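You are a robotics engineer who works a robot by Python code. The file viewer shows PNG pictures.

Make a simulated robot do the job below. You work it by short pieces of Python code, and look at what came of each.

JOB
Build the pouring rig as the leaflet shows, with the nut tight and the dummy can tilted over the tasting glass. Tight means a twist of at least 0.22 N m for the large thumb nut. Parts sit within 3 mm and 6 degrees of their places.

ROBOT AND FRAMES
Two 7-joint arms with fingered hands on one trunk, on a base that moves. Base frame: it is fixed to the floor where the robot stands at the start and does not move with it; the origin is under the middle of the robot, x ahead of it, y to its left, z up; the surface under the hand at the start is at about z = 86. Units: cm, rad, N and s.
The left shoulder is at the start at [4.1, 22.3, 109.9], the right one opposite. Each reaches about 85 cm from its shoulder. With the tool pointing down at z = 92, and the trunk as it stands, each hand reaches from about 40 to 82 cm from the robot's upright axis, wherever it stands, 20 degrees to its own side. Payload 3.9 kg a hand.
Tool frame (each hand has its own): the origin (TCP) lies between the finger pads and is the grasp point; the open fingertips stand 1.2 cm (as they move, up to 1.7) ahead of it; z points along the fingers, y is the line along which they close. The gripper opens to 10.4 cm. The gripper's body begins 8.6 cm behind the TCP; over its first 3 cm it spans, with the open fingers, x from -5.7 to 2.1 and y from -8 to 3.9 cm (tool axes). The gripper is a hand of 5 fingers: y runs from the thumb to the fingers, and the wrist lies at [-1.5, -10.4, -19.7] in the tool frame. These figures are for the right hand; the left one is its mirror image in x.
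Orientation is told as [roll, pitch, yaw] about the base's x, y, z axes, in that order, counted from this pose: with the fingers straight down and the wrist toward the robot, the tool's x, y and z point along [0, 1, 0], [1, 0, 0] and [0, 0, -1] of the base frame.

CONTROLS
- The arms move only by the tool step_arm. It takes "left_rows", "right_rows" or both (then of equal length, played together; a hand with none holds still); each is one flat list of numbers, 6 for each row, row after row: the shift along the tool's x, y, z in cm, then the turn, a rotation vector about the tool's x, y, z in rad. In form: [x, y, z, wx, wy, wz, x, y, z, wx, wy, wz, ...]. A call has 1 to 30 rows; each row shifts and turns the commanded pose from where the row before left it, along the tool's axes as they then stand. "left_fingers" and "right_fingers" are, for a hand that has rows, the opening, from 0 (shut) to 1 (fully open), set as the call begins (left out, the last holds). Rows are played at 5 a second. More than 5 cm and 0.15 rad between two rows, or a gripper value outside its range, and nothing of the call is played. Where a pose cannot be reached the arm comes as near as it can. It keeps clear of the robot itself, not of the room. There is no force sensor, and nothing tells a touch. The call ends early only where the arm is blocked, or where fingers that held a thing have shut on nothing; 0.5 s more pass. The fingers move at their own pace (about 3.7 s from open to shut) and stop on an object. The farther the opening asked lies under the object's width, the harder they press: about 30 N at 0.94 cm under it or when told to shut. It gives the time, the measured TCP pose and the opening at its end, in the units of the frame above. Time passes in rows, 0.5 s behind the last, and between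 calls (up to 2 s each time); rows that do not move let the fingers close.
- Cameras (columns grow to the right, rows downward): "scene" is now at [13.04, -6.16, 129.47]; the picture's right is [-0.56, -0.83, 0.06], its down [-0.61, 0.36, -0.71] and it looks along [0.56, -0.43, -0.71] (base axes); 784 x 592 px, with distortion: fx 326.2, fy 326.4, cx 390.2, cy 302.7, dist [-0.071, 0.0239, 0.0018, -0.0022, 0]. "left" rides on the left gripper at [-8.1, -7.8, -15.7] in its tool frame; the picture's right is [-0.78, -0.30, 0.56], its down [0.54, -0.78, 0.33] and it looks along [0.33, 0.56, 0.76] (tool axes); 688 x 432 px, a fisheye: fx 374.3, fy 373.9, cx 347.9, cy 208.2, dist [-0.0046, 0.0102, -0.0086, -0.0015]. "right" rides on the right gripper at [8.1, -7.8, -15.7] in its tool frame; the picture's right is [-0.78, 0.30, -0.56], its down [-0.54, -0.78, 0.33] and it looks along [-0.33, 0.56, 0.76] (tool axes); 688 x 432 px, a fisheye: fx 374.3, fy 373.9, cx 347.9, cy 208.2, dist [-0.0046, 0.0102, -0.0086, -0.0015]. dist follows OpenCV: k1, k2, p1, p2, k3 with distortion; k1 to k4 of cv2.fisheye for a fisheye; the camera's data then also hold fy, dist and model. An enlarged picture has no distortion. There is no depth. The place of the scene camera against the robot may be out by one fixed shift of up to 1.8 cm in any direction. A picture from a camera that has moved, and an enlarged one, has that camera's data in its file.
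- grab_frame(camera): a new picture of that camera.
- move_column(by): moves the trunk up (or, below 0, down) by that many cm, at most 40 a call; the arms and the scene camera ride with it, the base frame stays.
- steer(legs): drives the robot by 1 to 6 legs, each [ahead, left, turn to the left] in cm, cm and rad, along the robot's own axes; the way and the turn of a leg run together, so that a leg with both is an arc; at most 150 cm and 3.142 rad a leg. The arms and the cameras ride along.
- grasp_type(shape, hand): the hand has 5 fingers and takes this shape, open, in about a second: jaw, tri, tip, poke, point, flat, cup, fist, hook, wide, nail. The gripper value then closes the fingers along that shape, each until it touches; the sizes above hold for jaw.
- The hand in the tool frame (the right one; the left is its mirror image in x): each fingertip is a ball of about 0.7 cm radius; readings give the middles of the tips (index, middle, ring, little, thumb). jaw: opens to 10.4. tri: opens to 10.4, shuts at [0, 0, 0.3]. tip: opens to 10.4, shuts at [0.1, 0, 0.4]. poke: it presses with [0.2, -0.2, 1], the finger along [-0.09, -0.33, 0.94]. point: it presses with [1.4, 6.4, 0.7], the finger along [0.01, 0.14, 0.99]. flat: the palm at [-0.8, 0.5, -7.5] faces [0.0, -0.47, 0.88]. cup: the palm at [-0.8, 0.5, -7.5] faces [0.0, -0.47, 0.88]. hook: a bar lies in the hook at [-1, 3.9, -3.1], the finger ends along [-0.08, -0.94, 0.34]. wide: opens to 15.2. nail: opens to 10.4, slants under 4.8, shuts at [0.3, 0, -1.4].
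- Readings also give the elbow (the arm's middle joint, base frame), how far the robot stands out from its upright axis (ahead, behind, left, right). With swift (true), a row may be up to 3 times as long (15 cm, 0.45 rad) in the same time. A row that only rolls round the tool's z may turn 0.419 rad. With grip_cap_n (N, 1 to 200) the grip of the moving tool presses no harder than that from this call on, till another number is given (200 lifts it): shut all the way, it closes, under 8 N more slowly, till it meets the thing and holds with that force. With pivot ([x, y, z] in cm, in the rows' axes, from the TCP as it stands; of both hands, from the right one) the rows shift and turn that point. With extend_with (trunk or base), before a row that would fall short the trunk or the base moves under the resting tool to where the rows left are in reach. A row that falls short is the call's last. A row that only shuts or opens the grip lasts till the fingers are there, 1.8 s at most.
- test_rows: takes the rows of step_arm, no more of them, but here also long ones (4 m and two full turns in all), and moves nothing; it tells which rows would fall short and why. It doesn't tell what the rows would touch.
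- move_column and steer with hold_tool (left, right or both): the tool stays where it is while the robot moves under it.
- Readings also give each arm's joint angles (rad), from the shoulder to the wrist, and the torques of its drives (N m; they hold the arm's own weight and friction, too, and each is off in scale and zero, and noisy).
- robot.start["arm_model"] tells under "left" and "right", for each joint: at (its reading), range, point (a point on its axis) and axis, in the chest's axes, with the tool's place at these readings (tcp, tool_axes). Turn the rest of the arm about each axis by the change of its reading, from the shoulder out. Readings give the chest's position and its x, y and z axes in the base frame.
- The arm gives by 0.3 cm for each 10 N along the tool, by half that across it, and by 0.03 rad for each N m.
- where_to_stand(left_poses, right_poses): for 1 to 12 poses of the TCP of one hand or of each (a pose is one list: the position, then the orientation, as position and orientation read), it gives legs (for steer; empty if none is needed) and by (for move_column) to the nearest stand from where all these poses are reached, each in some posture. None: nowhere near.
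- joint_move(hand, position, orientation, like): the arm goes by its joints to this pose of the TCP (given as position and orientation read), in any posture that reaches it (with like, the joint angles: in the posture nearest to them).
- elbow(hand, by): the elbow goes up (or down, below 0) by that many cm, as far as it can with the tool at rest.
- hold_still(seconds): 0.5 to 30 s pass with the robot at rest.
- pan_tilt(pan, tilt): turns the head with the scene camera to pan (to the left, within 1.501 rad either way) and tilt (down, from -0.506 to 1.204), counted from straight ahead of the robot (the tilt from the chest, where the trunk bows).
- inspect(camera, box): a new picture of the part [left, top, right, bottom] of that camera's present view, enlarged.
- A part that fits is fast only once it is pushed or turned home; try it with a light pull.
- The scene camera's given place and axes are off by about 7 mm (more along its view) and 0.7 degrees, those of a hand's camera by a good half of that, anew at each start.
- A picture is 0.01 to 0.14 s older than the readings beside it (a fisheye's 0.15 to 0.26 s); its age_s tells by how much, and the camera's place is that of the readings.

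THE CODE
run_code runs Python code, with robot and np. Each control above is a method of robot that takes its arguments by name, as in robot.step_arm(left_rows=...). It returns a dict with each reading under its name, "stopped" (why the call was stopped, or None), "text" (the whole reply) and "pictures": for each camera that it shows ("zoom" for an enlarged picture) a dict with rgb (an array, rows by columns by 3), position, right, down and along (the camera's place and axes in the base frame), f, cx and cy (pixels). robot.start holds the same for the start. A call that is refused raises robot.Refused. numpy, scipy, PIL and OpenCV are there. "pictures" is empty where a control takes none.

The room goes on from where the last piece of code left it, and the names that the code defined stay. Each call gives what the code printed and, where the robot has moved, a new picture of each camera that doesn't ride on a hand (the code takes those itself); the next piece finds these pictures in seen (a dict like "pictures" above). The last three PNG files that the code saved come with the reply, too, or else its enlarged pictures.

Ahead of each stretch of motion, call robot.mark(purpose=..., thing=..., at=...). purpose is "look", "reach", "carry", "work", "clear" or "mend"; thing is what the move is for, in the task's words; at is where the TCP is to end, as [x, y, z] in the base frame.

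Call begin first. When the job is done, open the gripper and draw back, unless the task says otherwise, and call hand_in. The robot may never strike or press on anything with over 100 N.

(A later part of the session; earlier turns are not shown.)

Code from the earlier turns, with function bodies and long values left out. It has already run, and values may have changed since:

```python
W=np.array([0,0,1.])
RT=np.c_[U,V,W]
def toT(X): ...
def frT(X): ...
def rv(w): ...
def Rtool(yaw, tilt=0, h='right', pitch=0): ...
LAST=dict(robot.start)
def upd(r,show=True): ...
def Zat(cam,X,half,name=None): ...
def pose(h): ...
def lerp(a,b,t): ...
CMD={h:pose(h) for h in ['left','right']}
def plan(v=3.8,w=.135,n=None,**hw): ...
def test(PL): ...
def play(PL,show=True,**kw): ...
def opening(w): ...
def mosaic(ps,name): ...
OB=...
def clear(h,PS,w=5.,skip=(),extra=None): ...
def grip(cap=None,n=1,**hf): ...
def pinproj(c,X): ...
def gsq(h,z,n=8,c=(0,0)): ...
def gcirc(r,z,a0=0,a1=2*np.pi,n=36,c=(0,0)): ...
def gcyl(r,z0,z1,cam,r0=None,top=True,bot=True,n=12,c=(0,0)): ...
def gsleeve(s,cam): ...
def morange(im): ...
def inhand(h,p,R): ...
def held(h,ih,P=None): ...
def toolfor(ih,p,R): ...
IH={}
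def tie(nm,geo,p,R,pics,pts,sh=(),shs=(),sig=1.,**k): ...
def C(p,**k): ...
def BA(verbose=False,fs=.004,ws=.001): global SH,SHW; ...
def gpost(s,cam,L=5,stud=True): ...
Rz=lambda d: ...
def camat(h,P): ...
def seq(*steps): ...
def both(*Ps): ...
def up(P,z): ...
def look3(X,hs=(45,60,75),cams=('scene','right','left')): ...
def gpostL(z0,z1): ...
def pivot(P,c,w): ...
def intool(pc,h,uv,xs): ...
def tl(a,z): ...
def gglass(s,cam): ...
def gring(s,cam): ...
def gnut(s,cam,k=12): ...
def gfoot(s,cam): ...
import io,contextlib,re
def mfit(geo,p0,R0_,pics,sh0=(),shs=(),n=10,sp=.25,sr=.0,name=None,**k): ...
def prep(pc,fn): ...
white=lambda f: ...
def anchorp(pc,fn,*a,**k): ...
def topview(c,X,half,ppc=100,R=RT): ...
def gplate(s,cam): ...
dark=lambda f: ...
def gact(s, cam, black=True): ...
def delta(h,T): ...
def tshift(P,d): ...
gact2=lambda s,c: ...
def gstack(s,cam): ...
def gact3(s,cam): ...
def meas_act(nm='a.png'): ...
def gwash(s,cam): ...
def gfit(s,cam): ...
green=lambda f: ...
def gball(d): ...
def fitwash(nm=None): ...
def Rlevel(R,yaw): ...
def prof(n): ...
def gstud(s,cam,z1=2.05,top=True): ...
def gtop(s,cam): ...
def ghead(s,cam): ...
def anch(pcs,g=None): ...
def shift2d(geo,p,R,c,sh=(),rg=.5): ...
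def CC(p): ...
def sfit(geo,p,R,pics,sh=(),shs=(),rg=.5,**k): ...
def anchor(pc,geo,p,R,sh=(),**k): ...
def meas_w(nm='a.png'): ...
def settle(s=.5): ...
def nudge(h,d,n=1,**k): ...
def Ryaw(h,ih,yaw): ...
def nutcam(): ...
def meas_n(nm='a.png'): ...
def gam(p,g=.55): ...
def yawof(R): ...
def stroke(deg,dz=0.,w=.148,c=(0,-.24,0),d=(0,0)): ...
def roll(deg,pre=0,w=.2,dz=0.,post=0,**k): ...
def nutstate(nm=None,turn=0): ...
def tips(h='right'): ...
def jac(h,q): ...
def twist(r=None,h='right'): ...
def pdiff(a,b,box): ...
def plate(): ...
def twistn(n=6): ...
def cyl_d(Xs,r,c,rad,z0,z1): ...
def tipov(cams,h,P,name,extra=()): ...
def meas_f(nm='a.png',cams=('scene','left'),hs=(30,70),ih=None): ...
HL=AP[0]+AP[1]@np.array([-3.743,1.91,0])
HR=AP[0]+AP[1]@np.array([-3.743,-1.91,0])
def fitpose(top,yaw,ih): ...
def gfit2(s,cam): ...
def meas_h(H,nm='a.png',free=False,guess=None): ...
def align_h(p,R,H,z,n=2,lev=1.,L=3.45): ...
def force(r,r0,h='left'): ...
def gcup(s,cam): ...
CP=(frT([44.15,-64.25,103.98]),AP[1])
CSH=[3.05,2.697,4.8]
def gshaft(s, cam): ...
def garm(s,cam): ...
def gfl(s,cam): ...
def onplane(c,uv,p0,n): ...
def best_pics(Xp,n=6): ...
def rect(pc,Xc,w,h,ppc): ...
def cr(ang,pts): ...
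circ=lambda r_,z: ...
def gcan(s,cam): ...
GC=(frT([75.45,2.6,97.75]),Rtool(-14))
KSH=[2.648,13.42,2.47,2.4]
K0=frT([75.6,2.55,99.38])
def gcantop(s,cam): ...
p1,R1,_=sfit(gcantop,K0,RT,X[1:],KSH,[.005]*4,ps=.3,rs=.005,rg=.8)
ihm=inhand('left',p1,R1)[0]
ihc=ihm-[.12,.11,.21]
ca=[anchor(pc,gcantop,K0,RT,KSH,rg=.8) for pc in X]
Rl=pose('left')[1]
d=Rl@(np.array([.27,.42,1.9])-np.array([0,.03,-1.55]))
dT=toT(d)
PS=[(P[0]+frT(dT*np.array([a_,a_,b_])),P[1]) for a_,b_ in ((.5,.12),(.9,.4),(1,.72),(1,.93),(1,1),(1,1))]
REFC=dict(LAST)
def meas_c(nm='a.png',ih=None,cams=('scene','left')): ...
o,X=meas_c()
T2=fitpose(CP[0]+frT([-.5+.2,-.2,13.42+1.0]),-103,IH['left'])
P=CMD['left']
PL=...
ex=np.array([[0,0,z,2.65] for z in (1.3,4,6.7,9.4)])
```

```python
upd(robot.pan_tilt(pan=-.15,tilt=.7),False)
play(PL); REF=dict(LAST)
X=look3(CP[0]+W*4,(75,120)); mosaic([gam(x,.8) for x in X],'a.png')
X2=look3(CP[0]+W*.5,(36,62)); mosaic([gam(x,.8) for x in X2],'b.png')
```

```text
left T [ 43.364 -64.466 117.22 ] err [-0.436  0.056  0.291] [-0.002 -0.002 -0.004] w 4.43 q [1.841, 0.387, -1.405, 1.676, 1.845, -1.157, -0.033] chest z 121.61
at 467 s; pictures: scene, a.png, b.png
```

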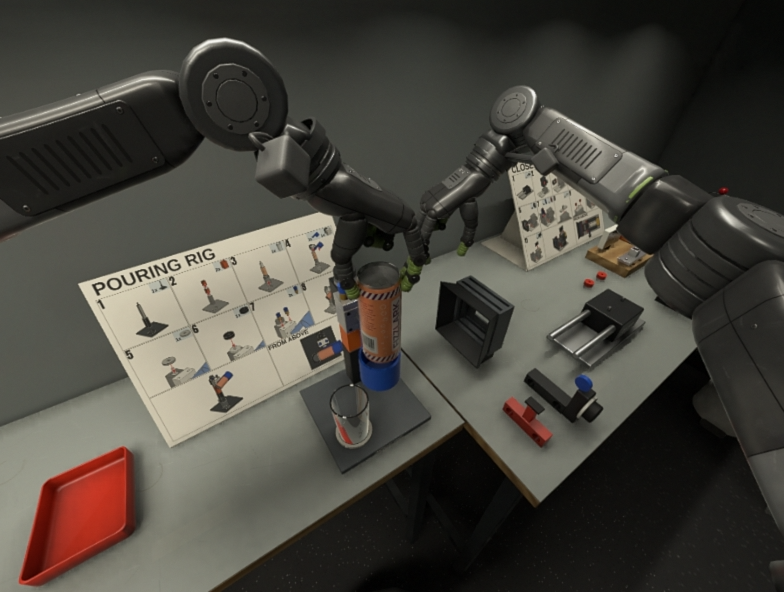

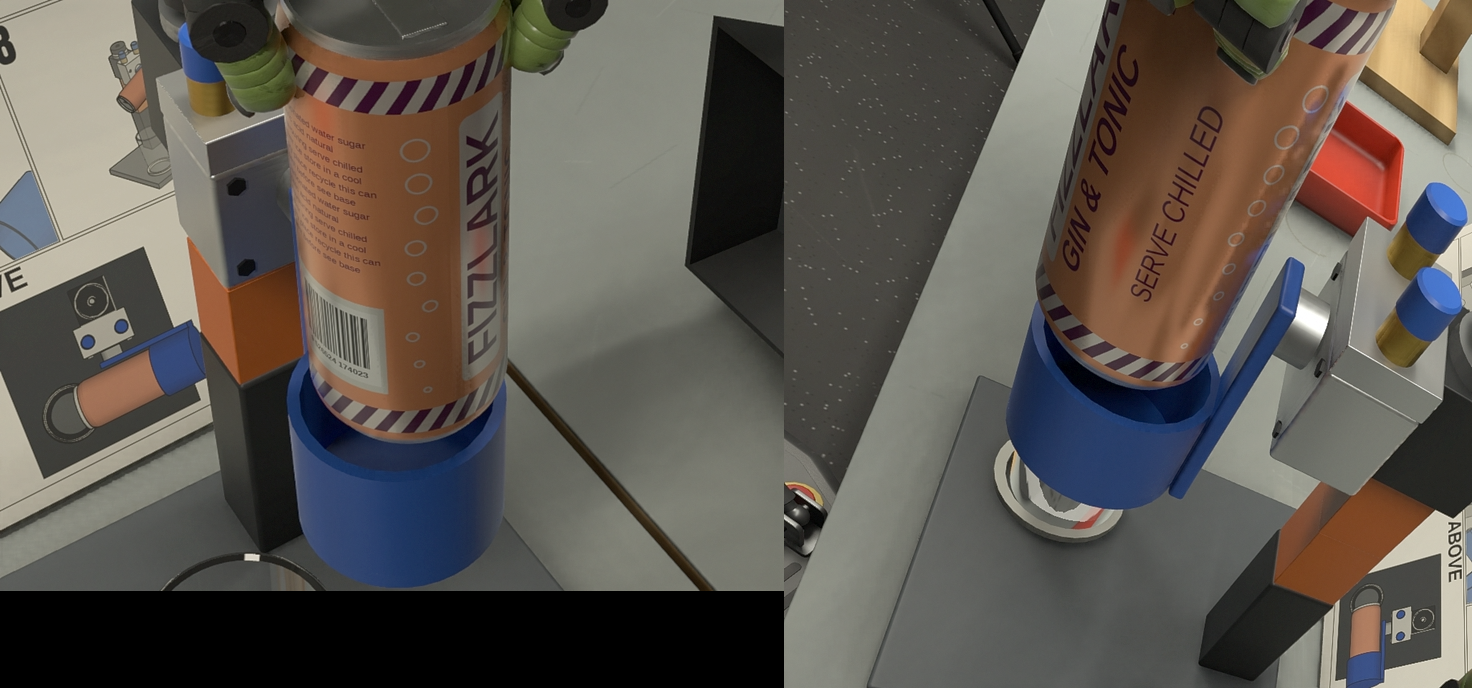

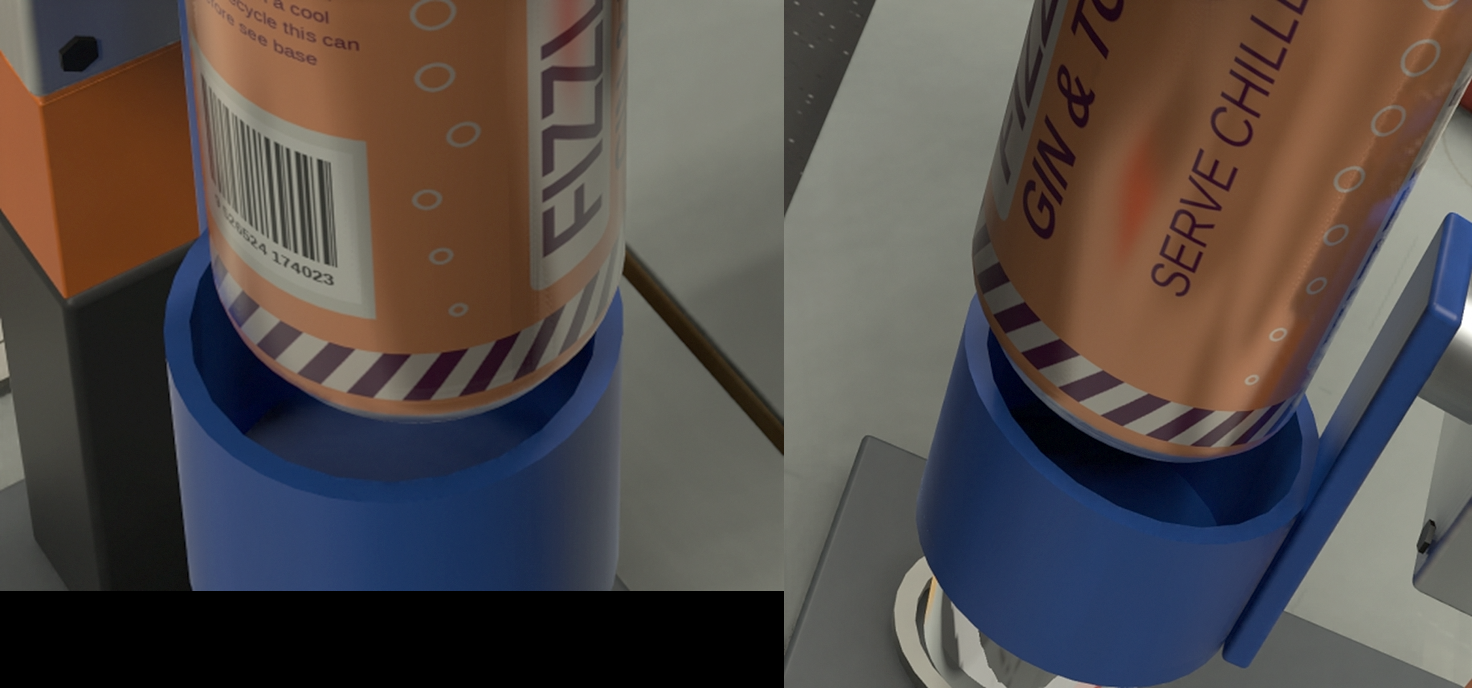

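```python
def gcupf(s,cam):
    az=np.arctan2(cam[1],cam[0]); return gcyl(s[0],-s[2],0,cam,n=8,top=1)+gcirc(s[1],0,az-1.3,az+1.3,18)
def gcan2(s,cam): return gcirc(s[2],0,n=30)+gcyl(s[0],-s[4],-2.8,cam,top=False,bot=False,n=22)
KS2=[2.648,13.42,2.47,2.4,12.3]
def meas_k(nm='a.png',guess=None,vis=12.3,zc=4.8):
    X=look3(CP[0]+W*zc,(92,150))
    with contextlib.redirect_stdout(io.StringIO()) as f: ca=[anchor(pc,gcupf,*CP,CSH,thr=1.5) for pc in X]
    print(re.findall(r'fit T \[.*?\]|inl .*',f.getvalue()))
    p,R,s=sfit(gcan2,*(guess or held('left',IH['left'])),ca,KS2[:4]+[vis],[.01,.001,.01,.001,.001],rs=.04,thr=2,name=nm,ranges=(.25,.15,.1,.07))
    print('top off',toT(p-CP[0]),'bottom off',toT(p-13.42*R[:,2]-CP[0]),'in hand',inhand('left',p,R)[0],inhand('left',p,R)[1][:,2],'F',force(LAST,REF)); return p,R,ca
p,R,ca=meas_k()
```

```text
['fit T [ 44.199 -64.278 104.006]', 'inl [(68, 70)]', 'fit T [ 44.06  -64.349 103.844]', 'inl [(69, 70)]']
fit T [ 43.568 -64.26  118.424] axis z [0.    0.005 1.   ] yaw -88.98 shape [ 2.659 13.42   2.469  2.4   12.3  ] sd [0.008 0.008 0.007 0.001 0.001 0.04 ] inl [(72, 74), (51, 74)]
top off [-0.582 -0.01  14.444] bottom off [-0.583 -0.071  1.024] in hand [ 0.166 -0.251 -1.201] [ 0.011 -0.007 -1.   ] F [0. 0. 0.]
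at 467 s; pictures: a.png
```

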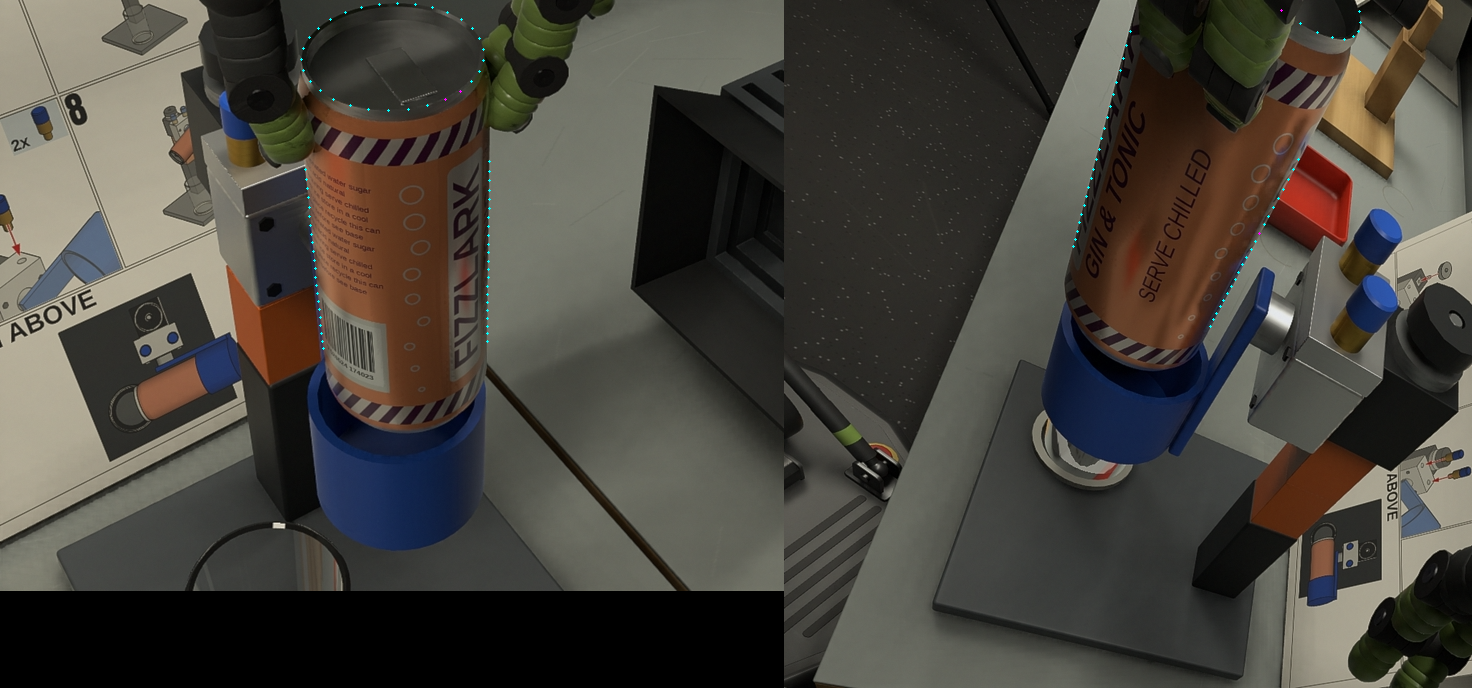

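```python
a_,b_=[onplane(ca[0],np.array(uv,float),p-W*.25,W) for uv in [(368,59),(402,103)]]; d=toT(b_-a_); print('tab',d,np.degrees(np.arctan2(d[1],d[0])))
align_h(p,R,CP[0]+frT([-.05,0,0]),.12,n=3,lev=1,L=13.42); p,R,ca=meas_k()
```

```text
tab [-2.182  0.293  0.   ] 172.34587413694598
left T [ 43.873 -64.478 116.2  ] err [-0.459  0.029  0.176] [-0.005 -0.003 -0.004] w 4.43 q [1.82, 0.396, -1.412, 1.676, 1.831, -1.147, -0.045] chest z 121.61
['fit T [ 44.195 -64.278 104.005]', 'inl [(69, 70)]', 'fit T [ 44.055 -64.365 103.842]', 'inl [(69, 70)]']
fit T [ 44.147 -64.252 117.42 ] axis z [-0.004  0.01   1.   ] yaw -88.98 shape [ 2.657 13.42   2.461  2.4   12.3  ] sd [0.009 0.008 0.009 0.001 0.001 0.04 ] inl [(68, 74), (57, 74)]
top off [-0.003 -0.002 13.44 ] bottom off [ 0.053 -0.134  0.02 ] in hand [ 0.23  -0.289 -1.216] [ 0.006 -0.014 -1.   ] F [ 0.1 -0.6 -0.2]
at 468 s; pictures: scene, a.png
```

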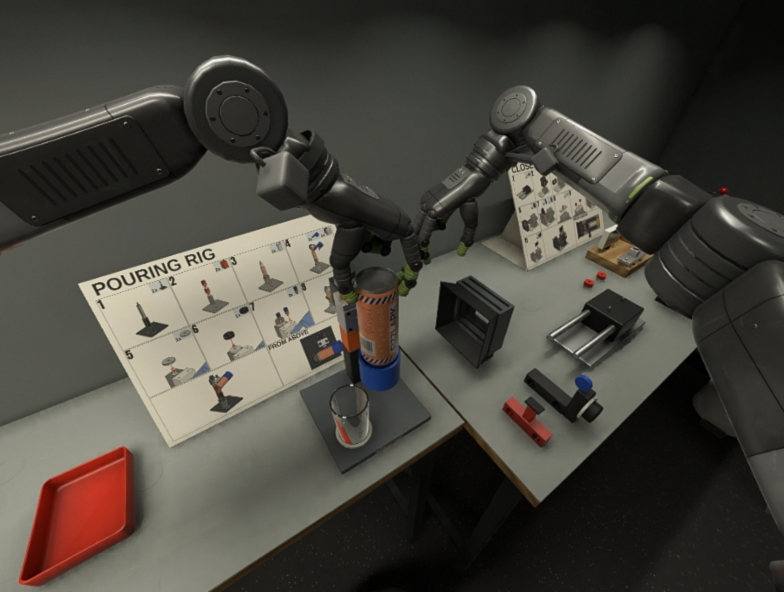

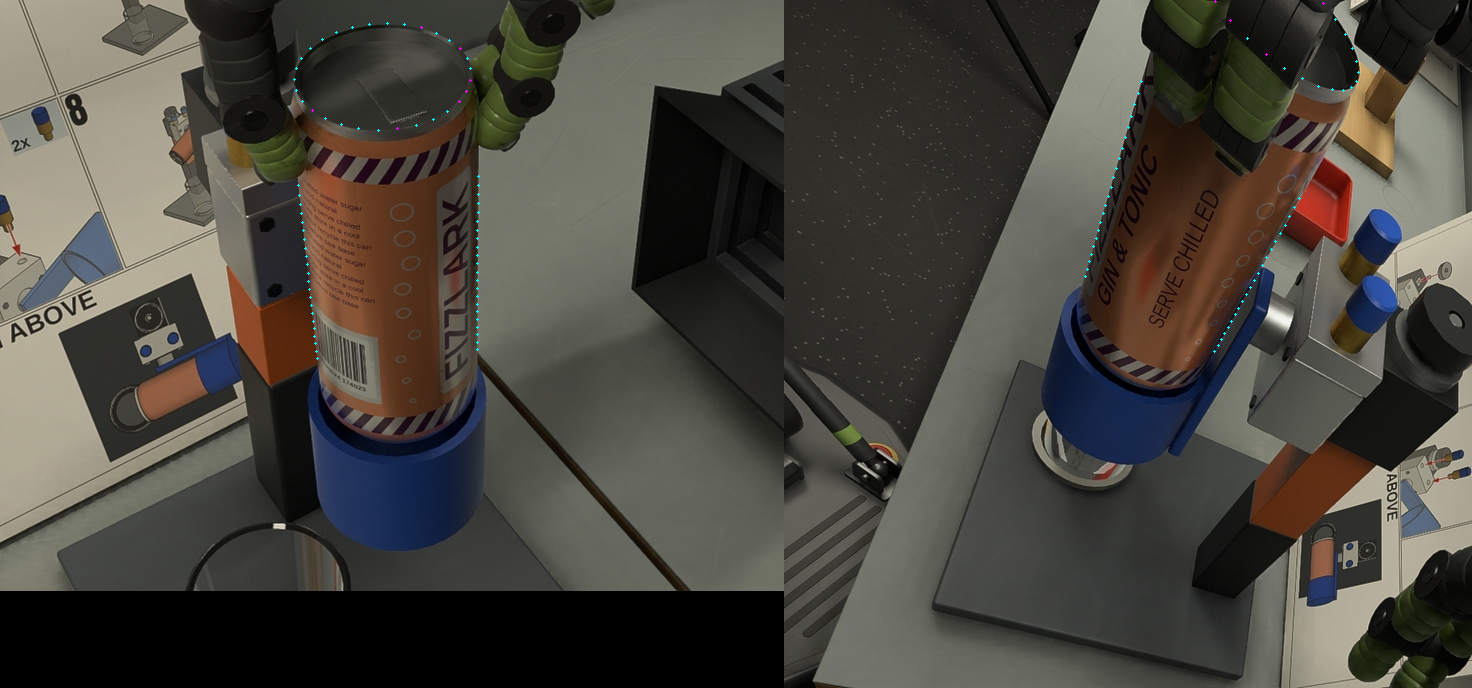

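```python
IH['left']=inhand('left',p,R)
Q=Rz(2)@rv(.7*np.cross(R[:,2],W)); a,A=pose('left'); T=delta('left',(p+frT([-.01,.02,0])+Q@(a-p),Q@A))
play({'left':[up(T,z) for z in (-.05,-.3,-.65,-1.05,-1.55,-2.0,-2.0,-2.0)]}); p,R,ca=meas_k(vis=11)
```

```text
left T [ 43.839 -64.425 114.02 ] err [-0.488  0.063 -0.003] [-0.    -0.001 -0.002] w 4.31 q [1.796, 0.4, -1.44, 1.707, 1.782, -1.119, 0.01] chest z 121.61
['fit T [ 44.194 -64.275 103.999]', 'inl [(69, 70)]', 'fit T [ 44.054 -64.362 103.829]', 'inl [(68, 70)]']
fit T [ 44.068 -64.284 115.327] axis z [-0.008 -0.008  1.   ] yaw -86.84 shape [ 2.651 13.42   2.456  2.4   11.   ] sd [0.009 0.008 0.008 0.001 0.001 0.04 ] inl [(70, 74), (54, 74)]
top off [-0.082 -0.034 11.347] bottom off [ 0.025  0.074 -2.072] in hand [ 0.204 -0.203 -1.303] [-0.001 -0.006 -1.   ] F [0.2 0.3 0.3]
at 470 s; pictures: scene, a.png
```

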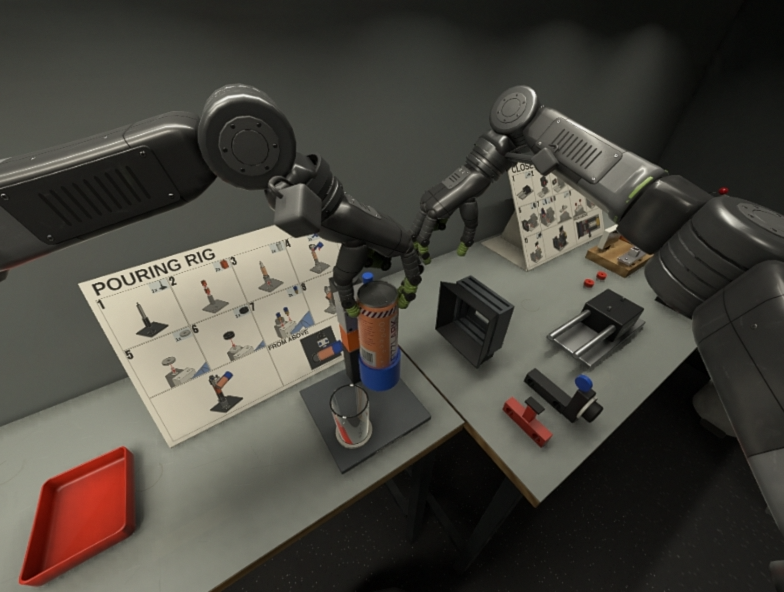

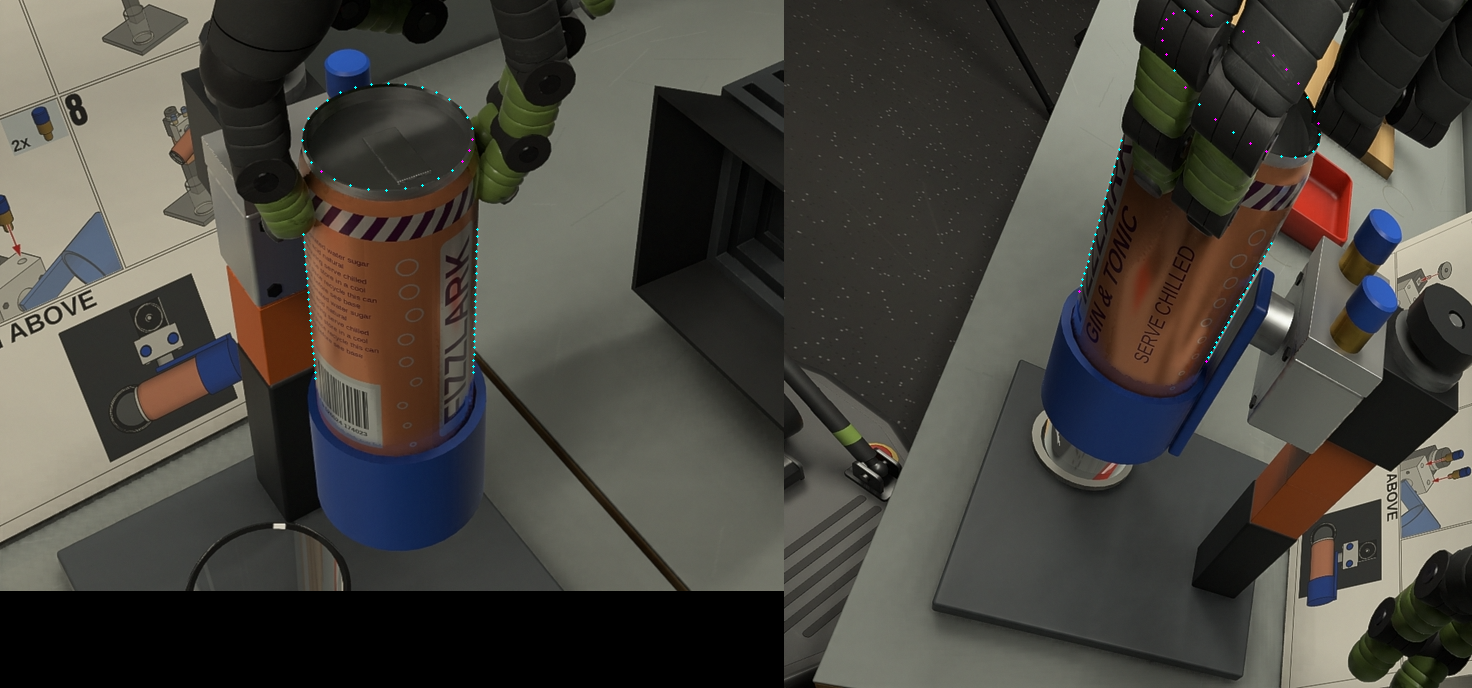

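```python
IH['left']=inhand('left',p,R); REF=dict(LAST); P=(CMD['left'][0]+frT([.04,.02,0]),CMD['left'][1])
play({'left':[up(P,z) for z in (-.4,-.95,-1.5,-1.9,-2.2,-2.35,-2.35,-2.35)]},left_fingers=0,grip_cap_n=18); p,R,ca=meas_k(vis=9); print(tips('left'))
```

```text
left T [ 43.897 -64.451 111.97 ] err [-0.469  0.017  0.297] [-0.005 -0.001 -0.003] w 4.22 q [1.756, 0.41, -1.459, 1.731, 1.738, -1.086, 0.016] chest z 121.62
['fit T [ 44.196 -64.276 104.001]', 'inl [(67, 70)]', 'fit T [ 44.058 -64.365 103.825]', 'inl [(67, 70)]']
fit T [ 44.152 -64.247 113.197] axis z [0.001 0.001 1.   ] yaw -86.88 shape [ 2.651 13.42   2.458  2.4    9.   ] sd [0.009 0.009 0.008 0.002 0.002 0.04 ] inl [(69, 74), (56, 74)]
top off [0.002 0.003 9.217] bottom off [-0.012 -0.006 -4.203] in hand [ 0.217 -0.262 -1.224] [ 0.007 -0.011 -1.   ] F [ 0.1  0.3 -5.8]
[[-0.75, 2.71, 0.33], [0.78, 2.89, 0.39], [0.04, -3.19, 0.31]]
at 472 s; pictures: scene, a.png
```

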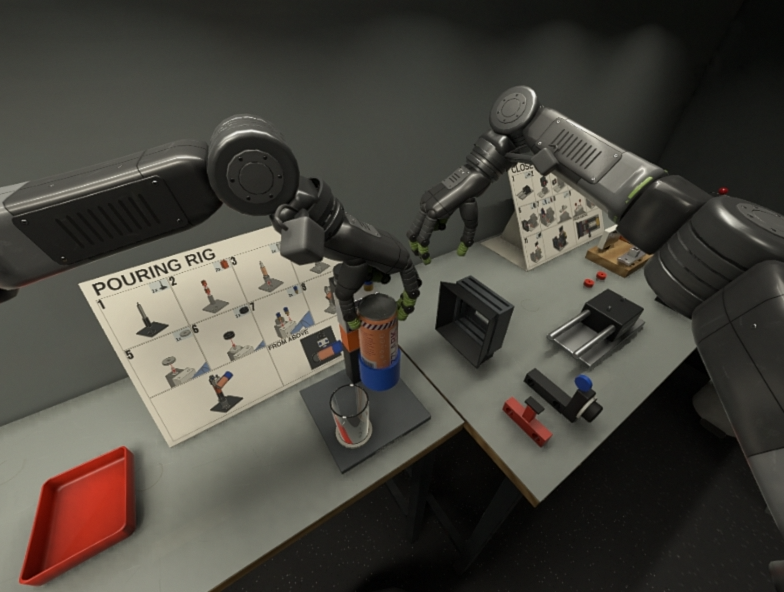

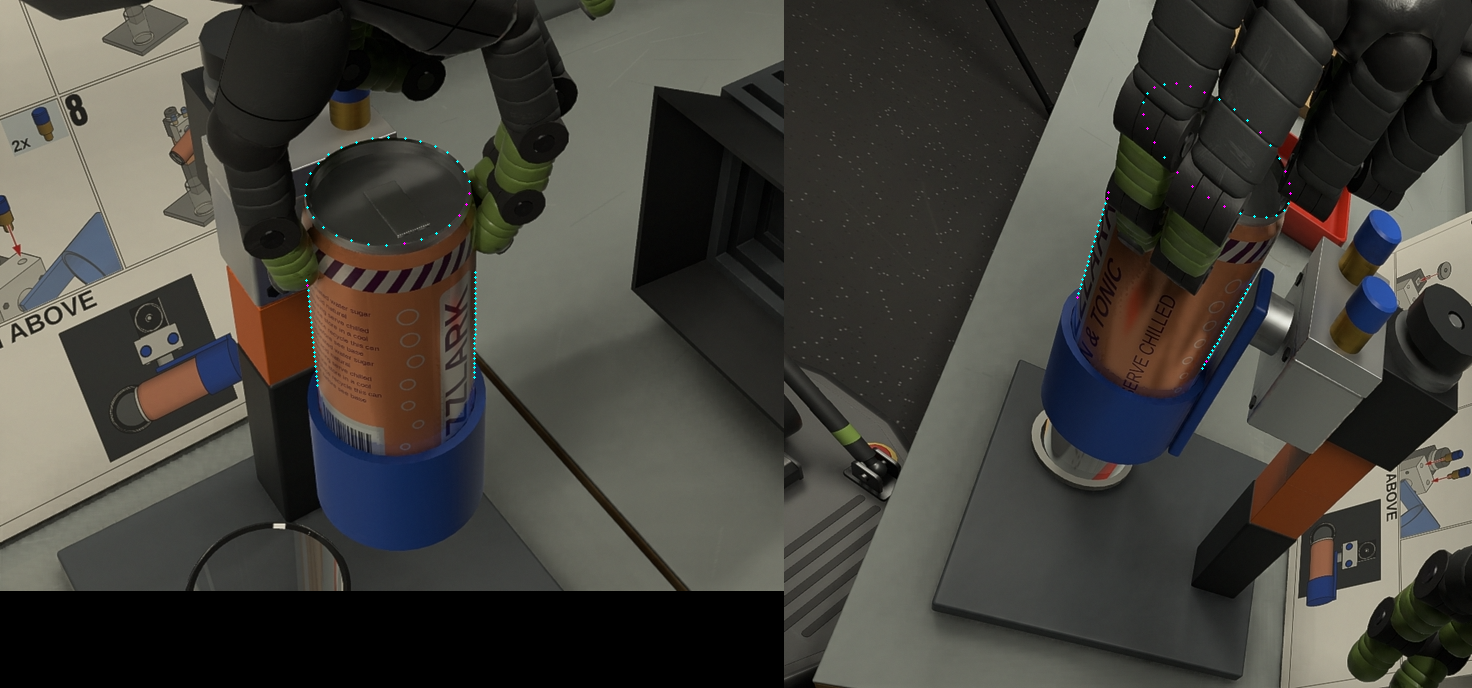

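```python
robot.mark(purpose='work',thing='dummy can',at=CMD['left'][0].tolist())
IH['left']=inhand('left',p,R); KP=(p,R)
play({'left':[up(P,z) for z in (-2.6,-2.85,-2.85,-2.85)]}); p,R,ca=meas_k('b.png',guess=KP,vis=9); print(tips('left'))
play({'left':[up(P,z) for z in (-2.5,-2.15,-1.9,-1.78,-1.78,-1.78)]}); p,R,ca=meas_k(guess=KP,vis=9); print(tips('left'))
```

```text
left T [ 43.914 -64.478 111.86 ] err [-0.452 -0.01   0.687] [-0.009 -0.004 -0.002] w 4.24 q [1.765, 0.41, -1.477, 1.731, 1.745, -1.068, 0.01] chest z 121.7
['fit T [ 44.19  -64.269 104.014]', 'inl [(68, 70)]', 'fit T [ 44.057 -64.391 103.855]', 'inl [(68, 70)]']
fit T [ 44.135 -64.257 113.186] axis z [-0.001 -0.001  1.   ] yaw -86.88 shape [ 2.649 13.42   2.462  2.4    9.   ] sd [0.01  0.008 0.009 0.002 0.002 0.04 ] inl [(67, 74), (54, 74)]
top off [-0.015 -0.007  9.206] bottom off [ 0.002  0.008 -4.214] in hand [ 0.186 -0.269 -1.323] [ 0.008 -0.006 -1.   ] F [  0.7  -0.8 -11.9]
[[-0.75, 2.71, 0.33], [0.78, 2.89, 0.39], [0.04, -3.19, 0.31]]
left T [ 43.95  -64.458 112.41 ] err [-0.416  0.01   0.167] [-0.004 -0.004 -0.005] w 4.18 q [1.775, 0.408, -1.468, 1.728, 1.754, -1.084, 0.012] chest z 121.63
['fit T [ 44.203 -64.267 104.004]', 'inl [(69, 70)]', 'fit T [ 44.097 -64.397 103.801]', 'inl [(68, 70)]']
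fit T [ 44.099 -64.234 113.674] axis z [-0.005 -0.006  1.   ] yaw -86.56 shape [ 2.651 13.42   2.454  2.4    9.   ] sd [0.009 0.009 0.01  0.002 0.002 0.04 ] inl [(66, 74), (58, 74)]
top off [-0.051  0.016  9.694] bottom off [ 0.018  0.099 -3.725] in hand [ 0.111 -0.264 -1.26 ] [ 0.004 -0.005 -1.   ] F [-0.5 -0.2 -1.2]
[[-0.75, 2.71, 0.33], [0.78, 2.89, 0.39], [-0.07, -3.18, 0.27]]
at 474 s; pictures: scene, b.png, a.png
```

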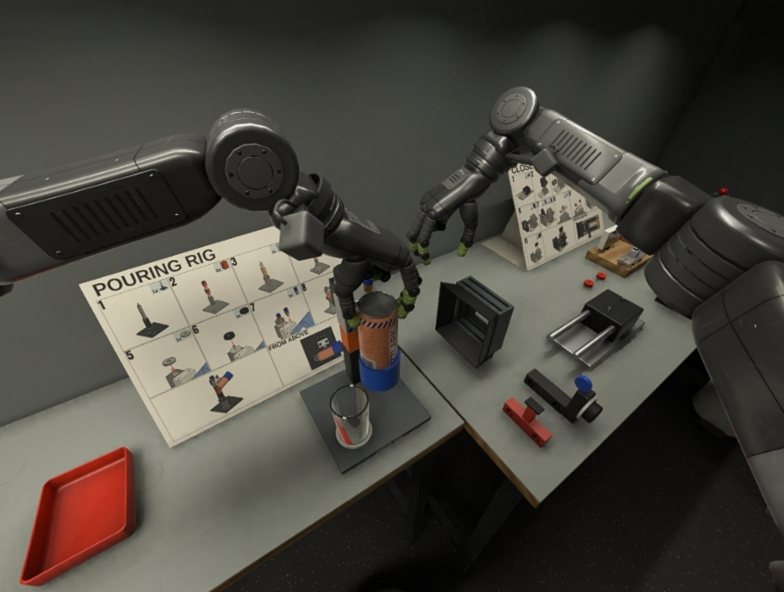

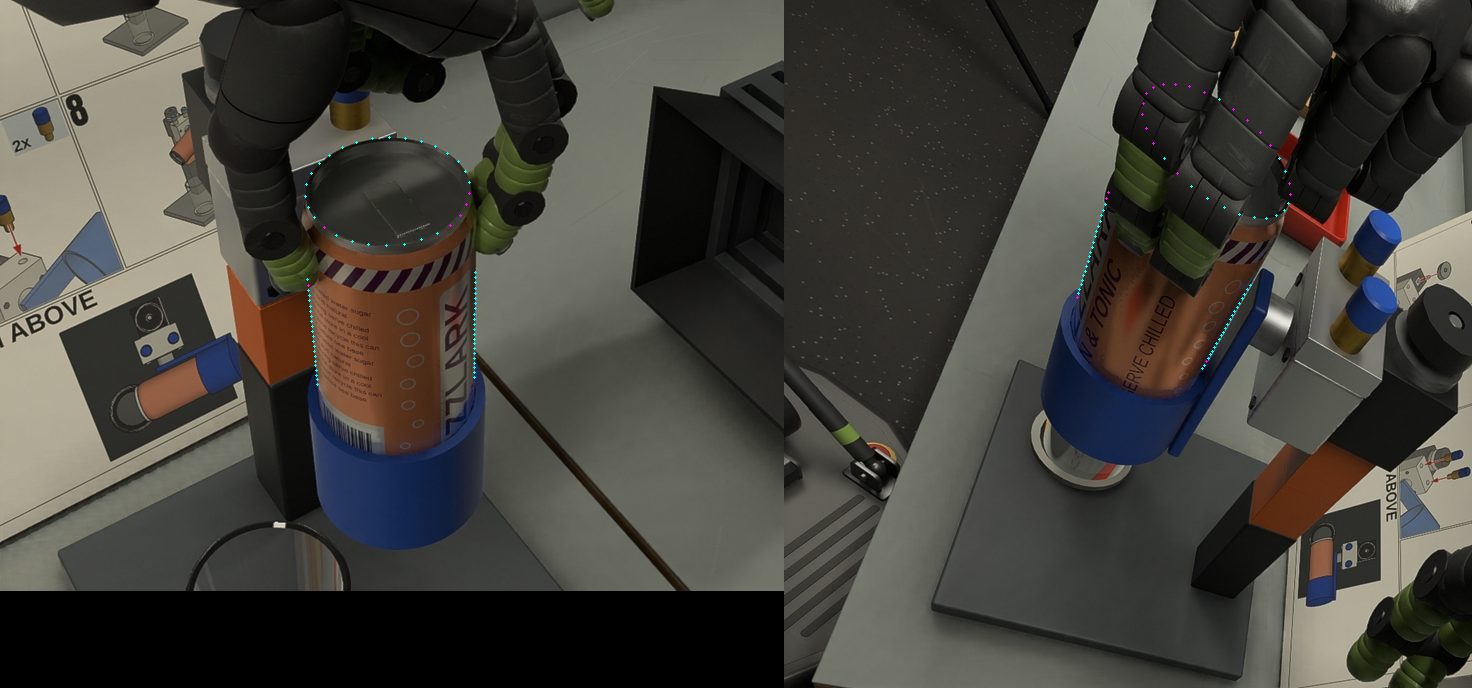

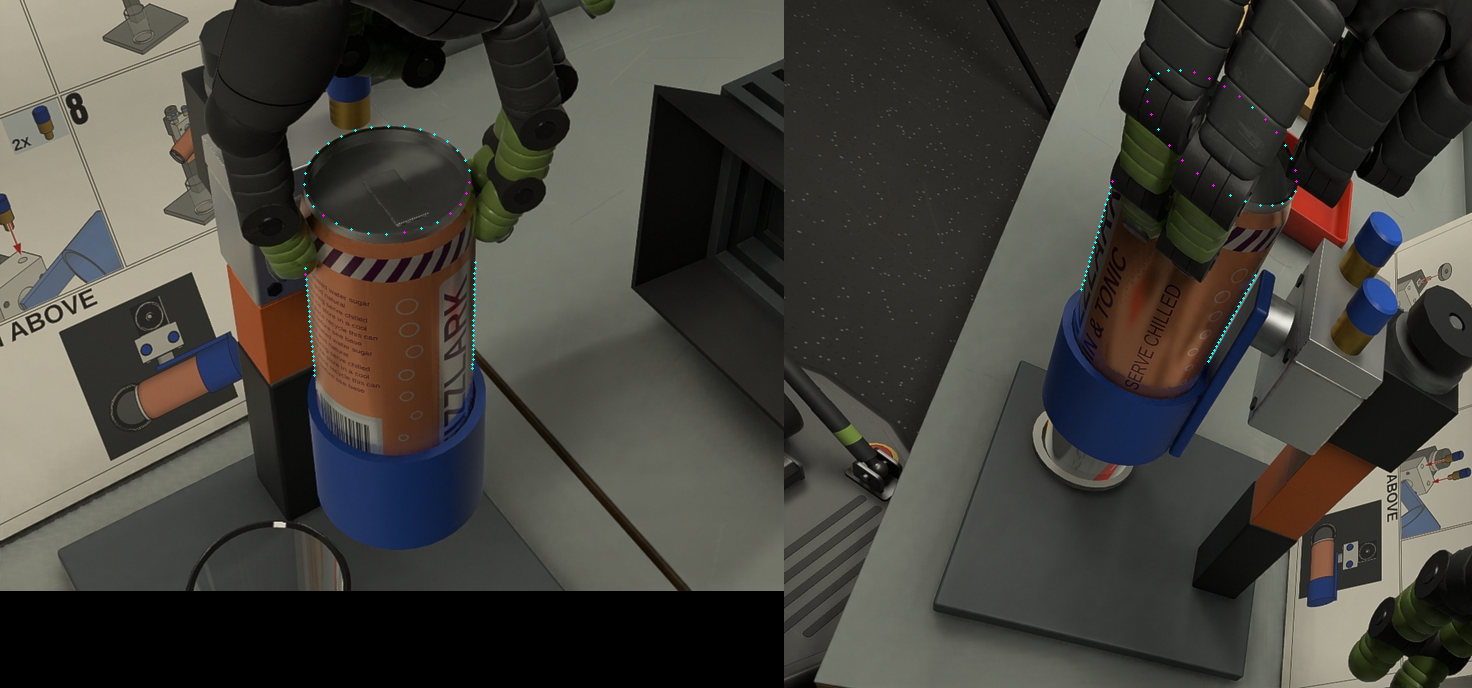

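```python
IH['left']=inhand('left',p,R); PK=P
play({'left':[up(PK,z) for z in (-1.3,-.4,.7,1.7,2.25,2.4,2.4,2.4)]}); p,R,ca=meas_k()
```

```text
left T [ 44.056 -64.348 116.61 ] err [-0.31   0.12   0.187] [-0.001 -0.004 -0.002] w 4.22 q [1.829, 0.389, -1.41, 1.672, 1.819, -1.162, -0.003] chest z 121.62
['fit T [ 44.201 -64.265 104.005]', 'inl [(69, 70)]', 'fit T [ 44.053 -64.339 103.853]', 'inl [(69, 70)]']
fit T [ 44.188 -64.201 117.812] axis z [ 0.004 -0.006  1.   ] yaw -86.39 shape [ 2.646 13.42   2.457  2.4   12.3  ] sd [0.008 0.008 0.007 0.001 0.001 0.04 ] inl [(71, 74), (53, 74)]
top off [ 0.038  0.049 13.832] bottom off [-0.015  0.127  0.413] in hand [ 0.111 -0.188 -1.199] [ 0.013 -0.01  -1.   ] F [ 0.1 -1.1 -1.1]
at 476 s; pictures: scene, a.png
```

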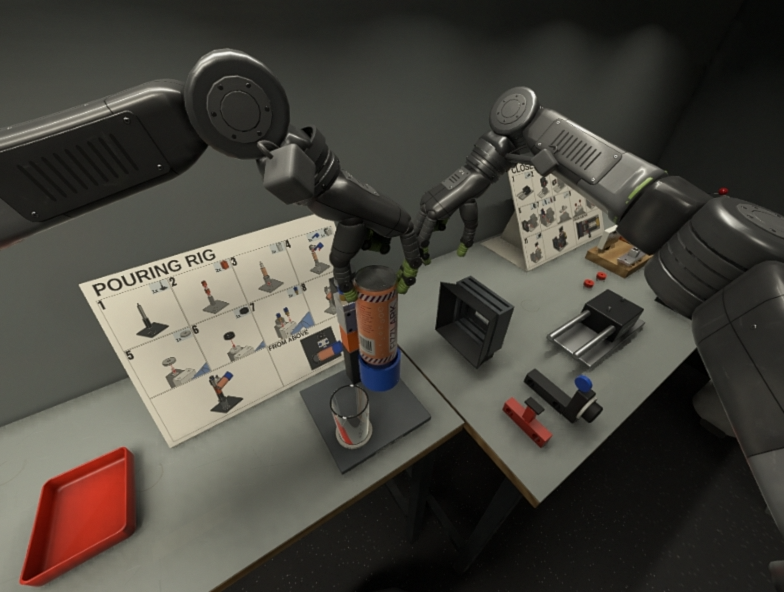

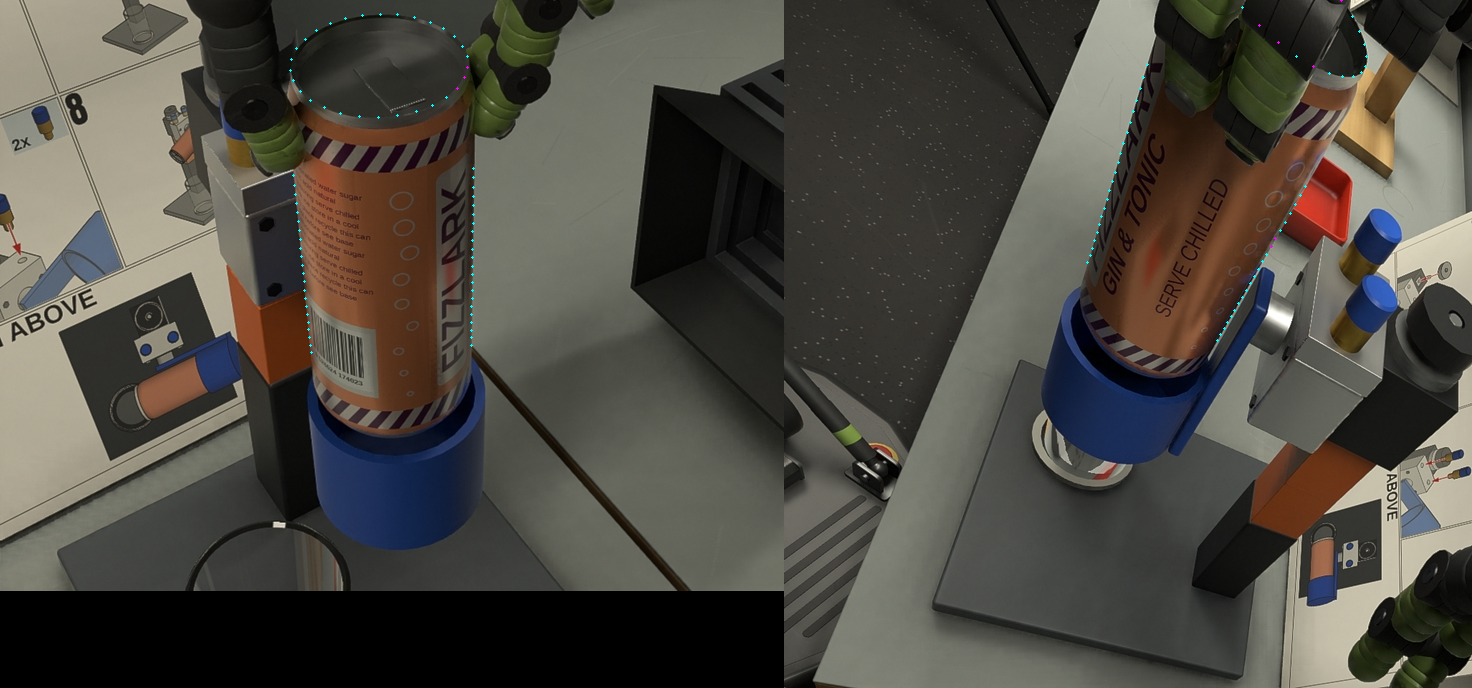

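```python
Q=rv(.7*np.cross(R[:,2]*[1,1,1],W)); Q=rv(frT([-.005,0,0])); print(toT(Q@R[:,2])); PK=(PK[0]+frT([0,-.02,0]),Q@PK[1])
play({'left':[up(PK,z) for z in (2.15,1.8,1.35,.7,-.1,-.9,-1.6,-2.1,-2.6,-3.1,-3.5,-3.75,-3.75,-3.75,-3.75)]},left_fingers=0,grip_cap_n=26); p,R,ca=meas_k(guess=KP,vis=9); print(tips('left'))
```

```text
[ 0.004 -0.001  1.   ]
left T [ 43.878 -64.498 111.7  ] err [-0.488 -0.01   1.427] [-0.009 -0.006 -0.002] w 4.02 q [1.761, 0.41, -1.473, 1.73, 1.738, -1.066, 0.012] chest z 121.52
t: 479.0
left_position: [26.19, -73.48, 111.7]
left_orientation: [0.012, 0.002, -2.02]
left_grip_width: 4.02
left_shape: tri
left_fingertips: [[-0.88, 2.7, 0.41], [0.93, 2.77, 0.28], [2.54, -0.3, -6.46], [3.74, -0.5, -7.0], [-0.07, -3.18, 0.27]]
left_joint angles: [1.761, 0.41, -1.473, 1.73, 1.738, -1.066, 0.012]
left_joint torques: [5.56, -0.66, -2.62, -0.75, -0.35, -1.24, -0.31]
left_elbow: [43.39, -37.2, 126.87]
right_position: [29.35, -92.68, 110.83]
right_orientation: [-0.005, -0.001, 0.976]
right_grip_width: 4.98
right_shape: tri
right_fingertips: [[0.96, 3.26, 0.38], [-0.96, 3.25, 0.44], [-2.48, -0.67, -5.48], [-3.66, -0.91, -6.18], [-0.04, -3.3, 0.34]]
right_joint angles: [1.662, 0.531, -1.372, 0.901, 2.091, -1.59, -1.223]
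right_joint torques: [20.07, -0.17, 5.3, 0.95, 0.7, 0.3, 0.06]
right_elbow: [-2.54, -90.6, 123.92]
left joints allow a turn about the tool's z of: [2.269, -3.142]
trunk travel left (down, up): [-32.9, 6.2]
robot x, y, heading: [-2.06, -42.38, -0.693]
stands out: [63.9, 35.0, 39.7, 44.0]
chest position: [-4.43, -40.88, 121.52]
chest axes: [[0.7703, -0.6375, -0.0153], [0.6376, 0.7704, 0.0002], [0.0117, -0.0099, 0.9999]]
head pan, tilt: [-0.148, 0.702]
Traceback (most recent call last):
  File "code158", line 2, in <module>
    play({'left':[up(PK,z) for z in (2.15,1.8,1.35,.7,-.1,-.9,-1.6,-2.1,-2.6,-3.1,-3.5,-3.75,-3.75,-3.75,-3.75)]},left_fingers=0,grip_cap_n=26); p,R,ca=meas_k(guess=KP,vis=9); print(tips('left'))
    ~~~~^^^^^^^^^^^^^^^^^^^^^^^^^^^^^^^^^^^^^^^^^^^^^^^^^^^^^^^^^^^^^^^^^^^^^^^^^^^^^^^^^^^^^^^^^^^^^^^^^^^^^^^^^^^^^^^^^^^^^^^^^^^^^^^^^^^^^^^
  File "code17", line 53, in play
    raise RuntimeError('move fell short')
RuntimeError: move fell short
at 479 s; pictures: scene
```

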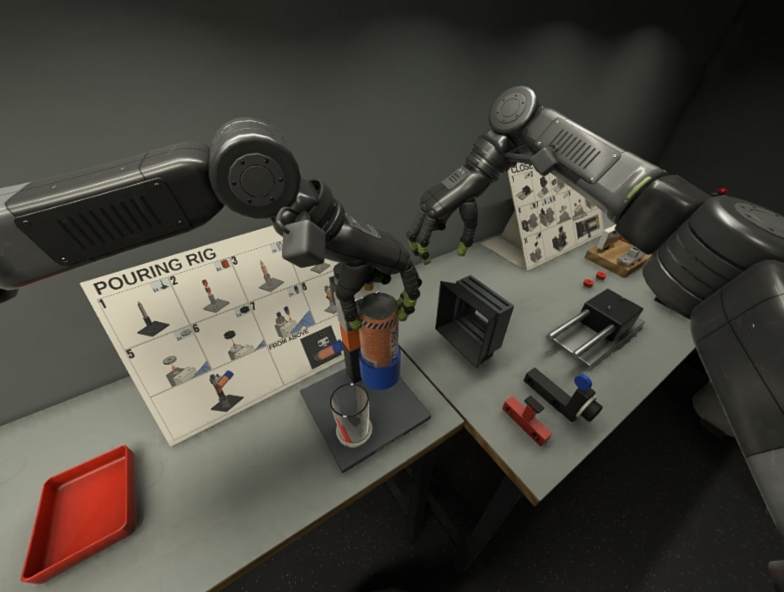

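```python
CMD['left']=up(PK,-3.75); print(force(LAST,REF))
play({'left':[up(PK,-3.6)]}); F_=force(LAST,REF); print(F_)
assert F_[2]<-12
p,R,ca=meas_k('b.png',guess=KP,vis=9)
play({'left':[up(PK,z) for z in (-3.2,-2.8,-2.55,-2.55,-2.55)]}); p,R,ca=meas_k(guess=KP,vis=9); print(tips('left'))
```

```text
[ -0.1  -3.5 -27. ]
left T [ 43.9   -64.502 111.71 ] err [-0.466 -0.014  1.287] [-0.008 -0.005 -0.002] w 4.02 q [1.761, 0.41, -1.473, 1.728, 1.74, -1.066, 0.01] chest z 121.51
[  1.8  -2.4 -24.4]
['fit T [ 44.185 -64.308 103.996]', 'inl [(67, 70)]', 'fit T [ 44.101 -64.287 103.905]', 'inl [(66, 70)]']
fit T [ 44.121 -64.248 113.188] axis z [-0.001 -0.001  1.   ] yaw -86.88 shape [ 2.647 13.42   2.459  2.4    9.   ] sd [0.009 0.008 0.009 0.002 0.002 0.04 ] inl [(67, 74), (55, 74)]
top off [-0.029  0.002  9.208] bottom off [-0.01   0.011 -4.212] in hand [ 0.184 -0.296 -1.475] [ 0.01  -0.002 -1.   ] F [  1.8  -2.4 -24.4]
left T [ 43.918 -64.611 111.83 ] err [-0.448 -0.123  0.357] [-0.002  0.    -0.004] w 4.01 q [1.765, 0.408, -1.468, 1.73, 1.744, -1.077, 0.014] chest z 121.52
['fit T [ 44.183 -64.336 104.007]', 'inl [(68, 70)]', 'fit T [ 44.152 -64.32  103.871]', 'inl [(69, 70)]']
fit T [ 44.106 -64.241 113.196] axis z [-0.004 -0.     1.   ] yaw -86.88 shape [ 2.646 13.42   2.464  2.4    9.   ] sd [0.009 0.008 0.009 0.002 0.002 0.04 ] inl [(67, 74), (53, 74)]
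top off [-0.044  0.009  9.216] bottom off [ 0.011  0.012 -4.203] in hand [ 0.118 -0.411 -1.363] [ 0.001 -0.007 -1.   ] F [-0.2 -0.7 -8.5]
[[-0.88, 2.7, 0.41], [0.86, 2.82, 0.46], [-0.07, -3.18, 0.27]]
at 481 s; pictures: scene, b.png, a.png
```

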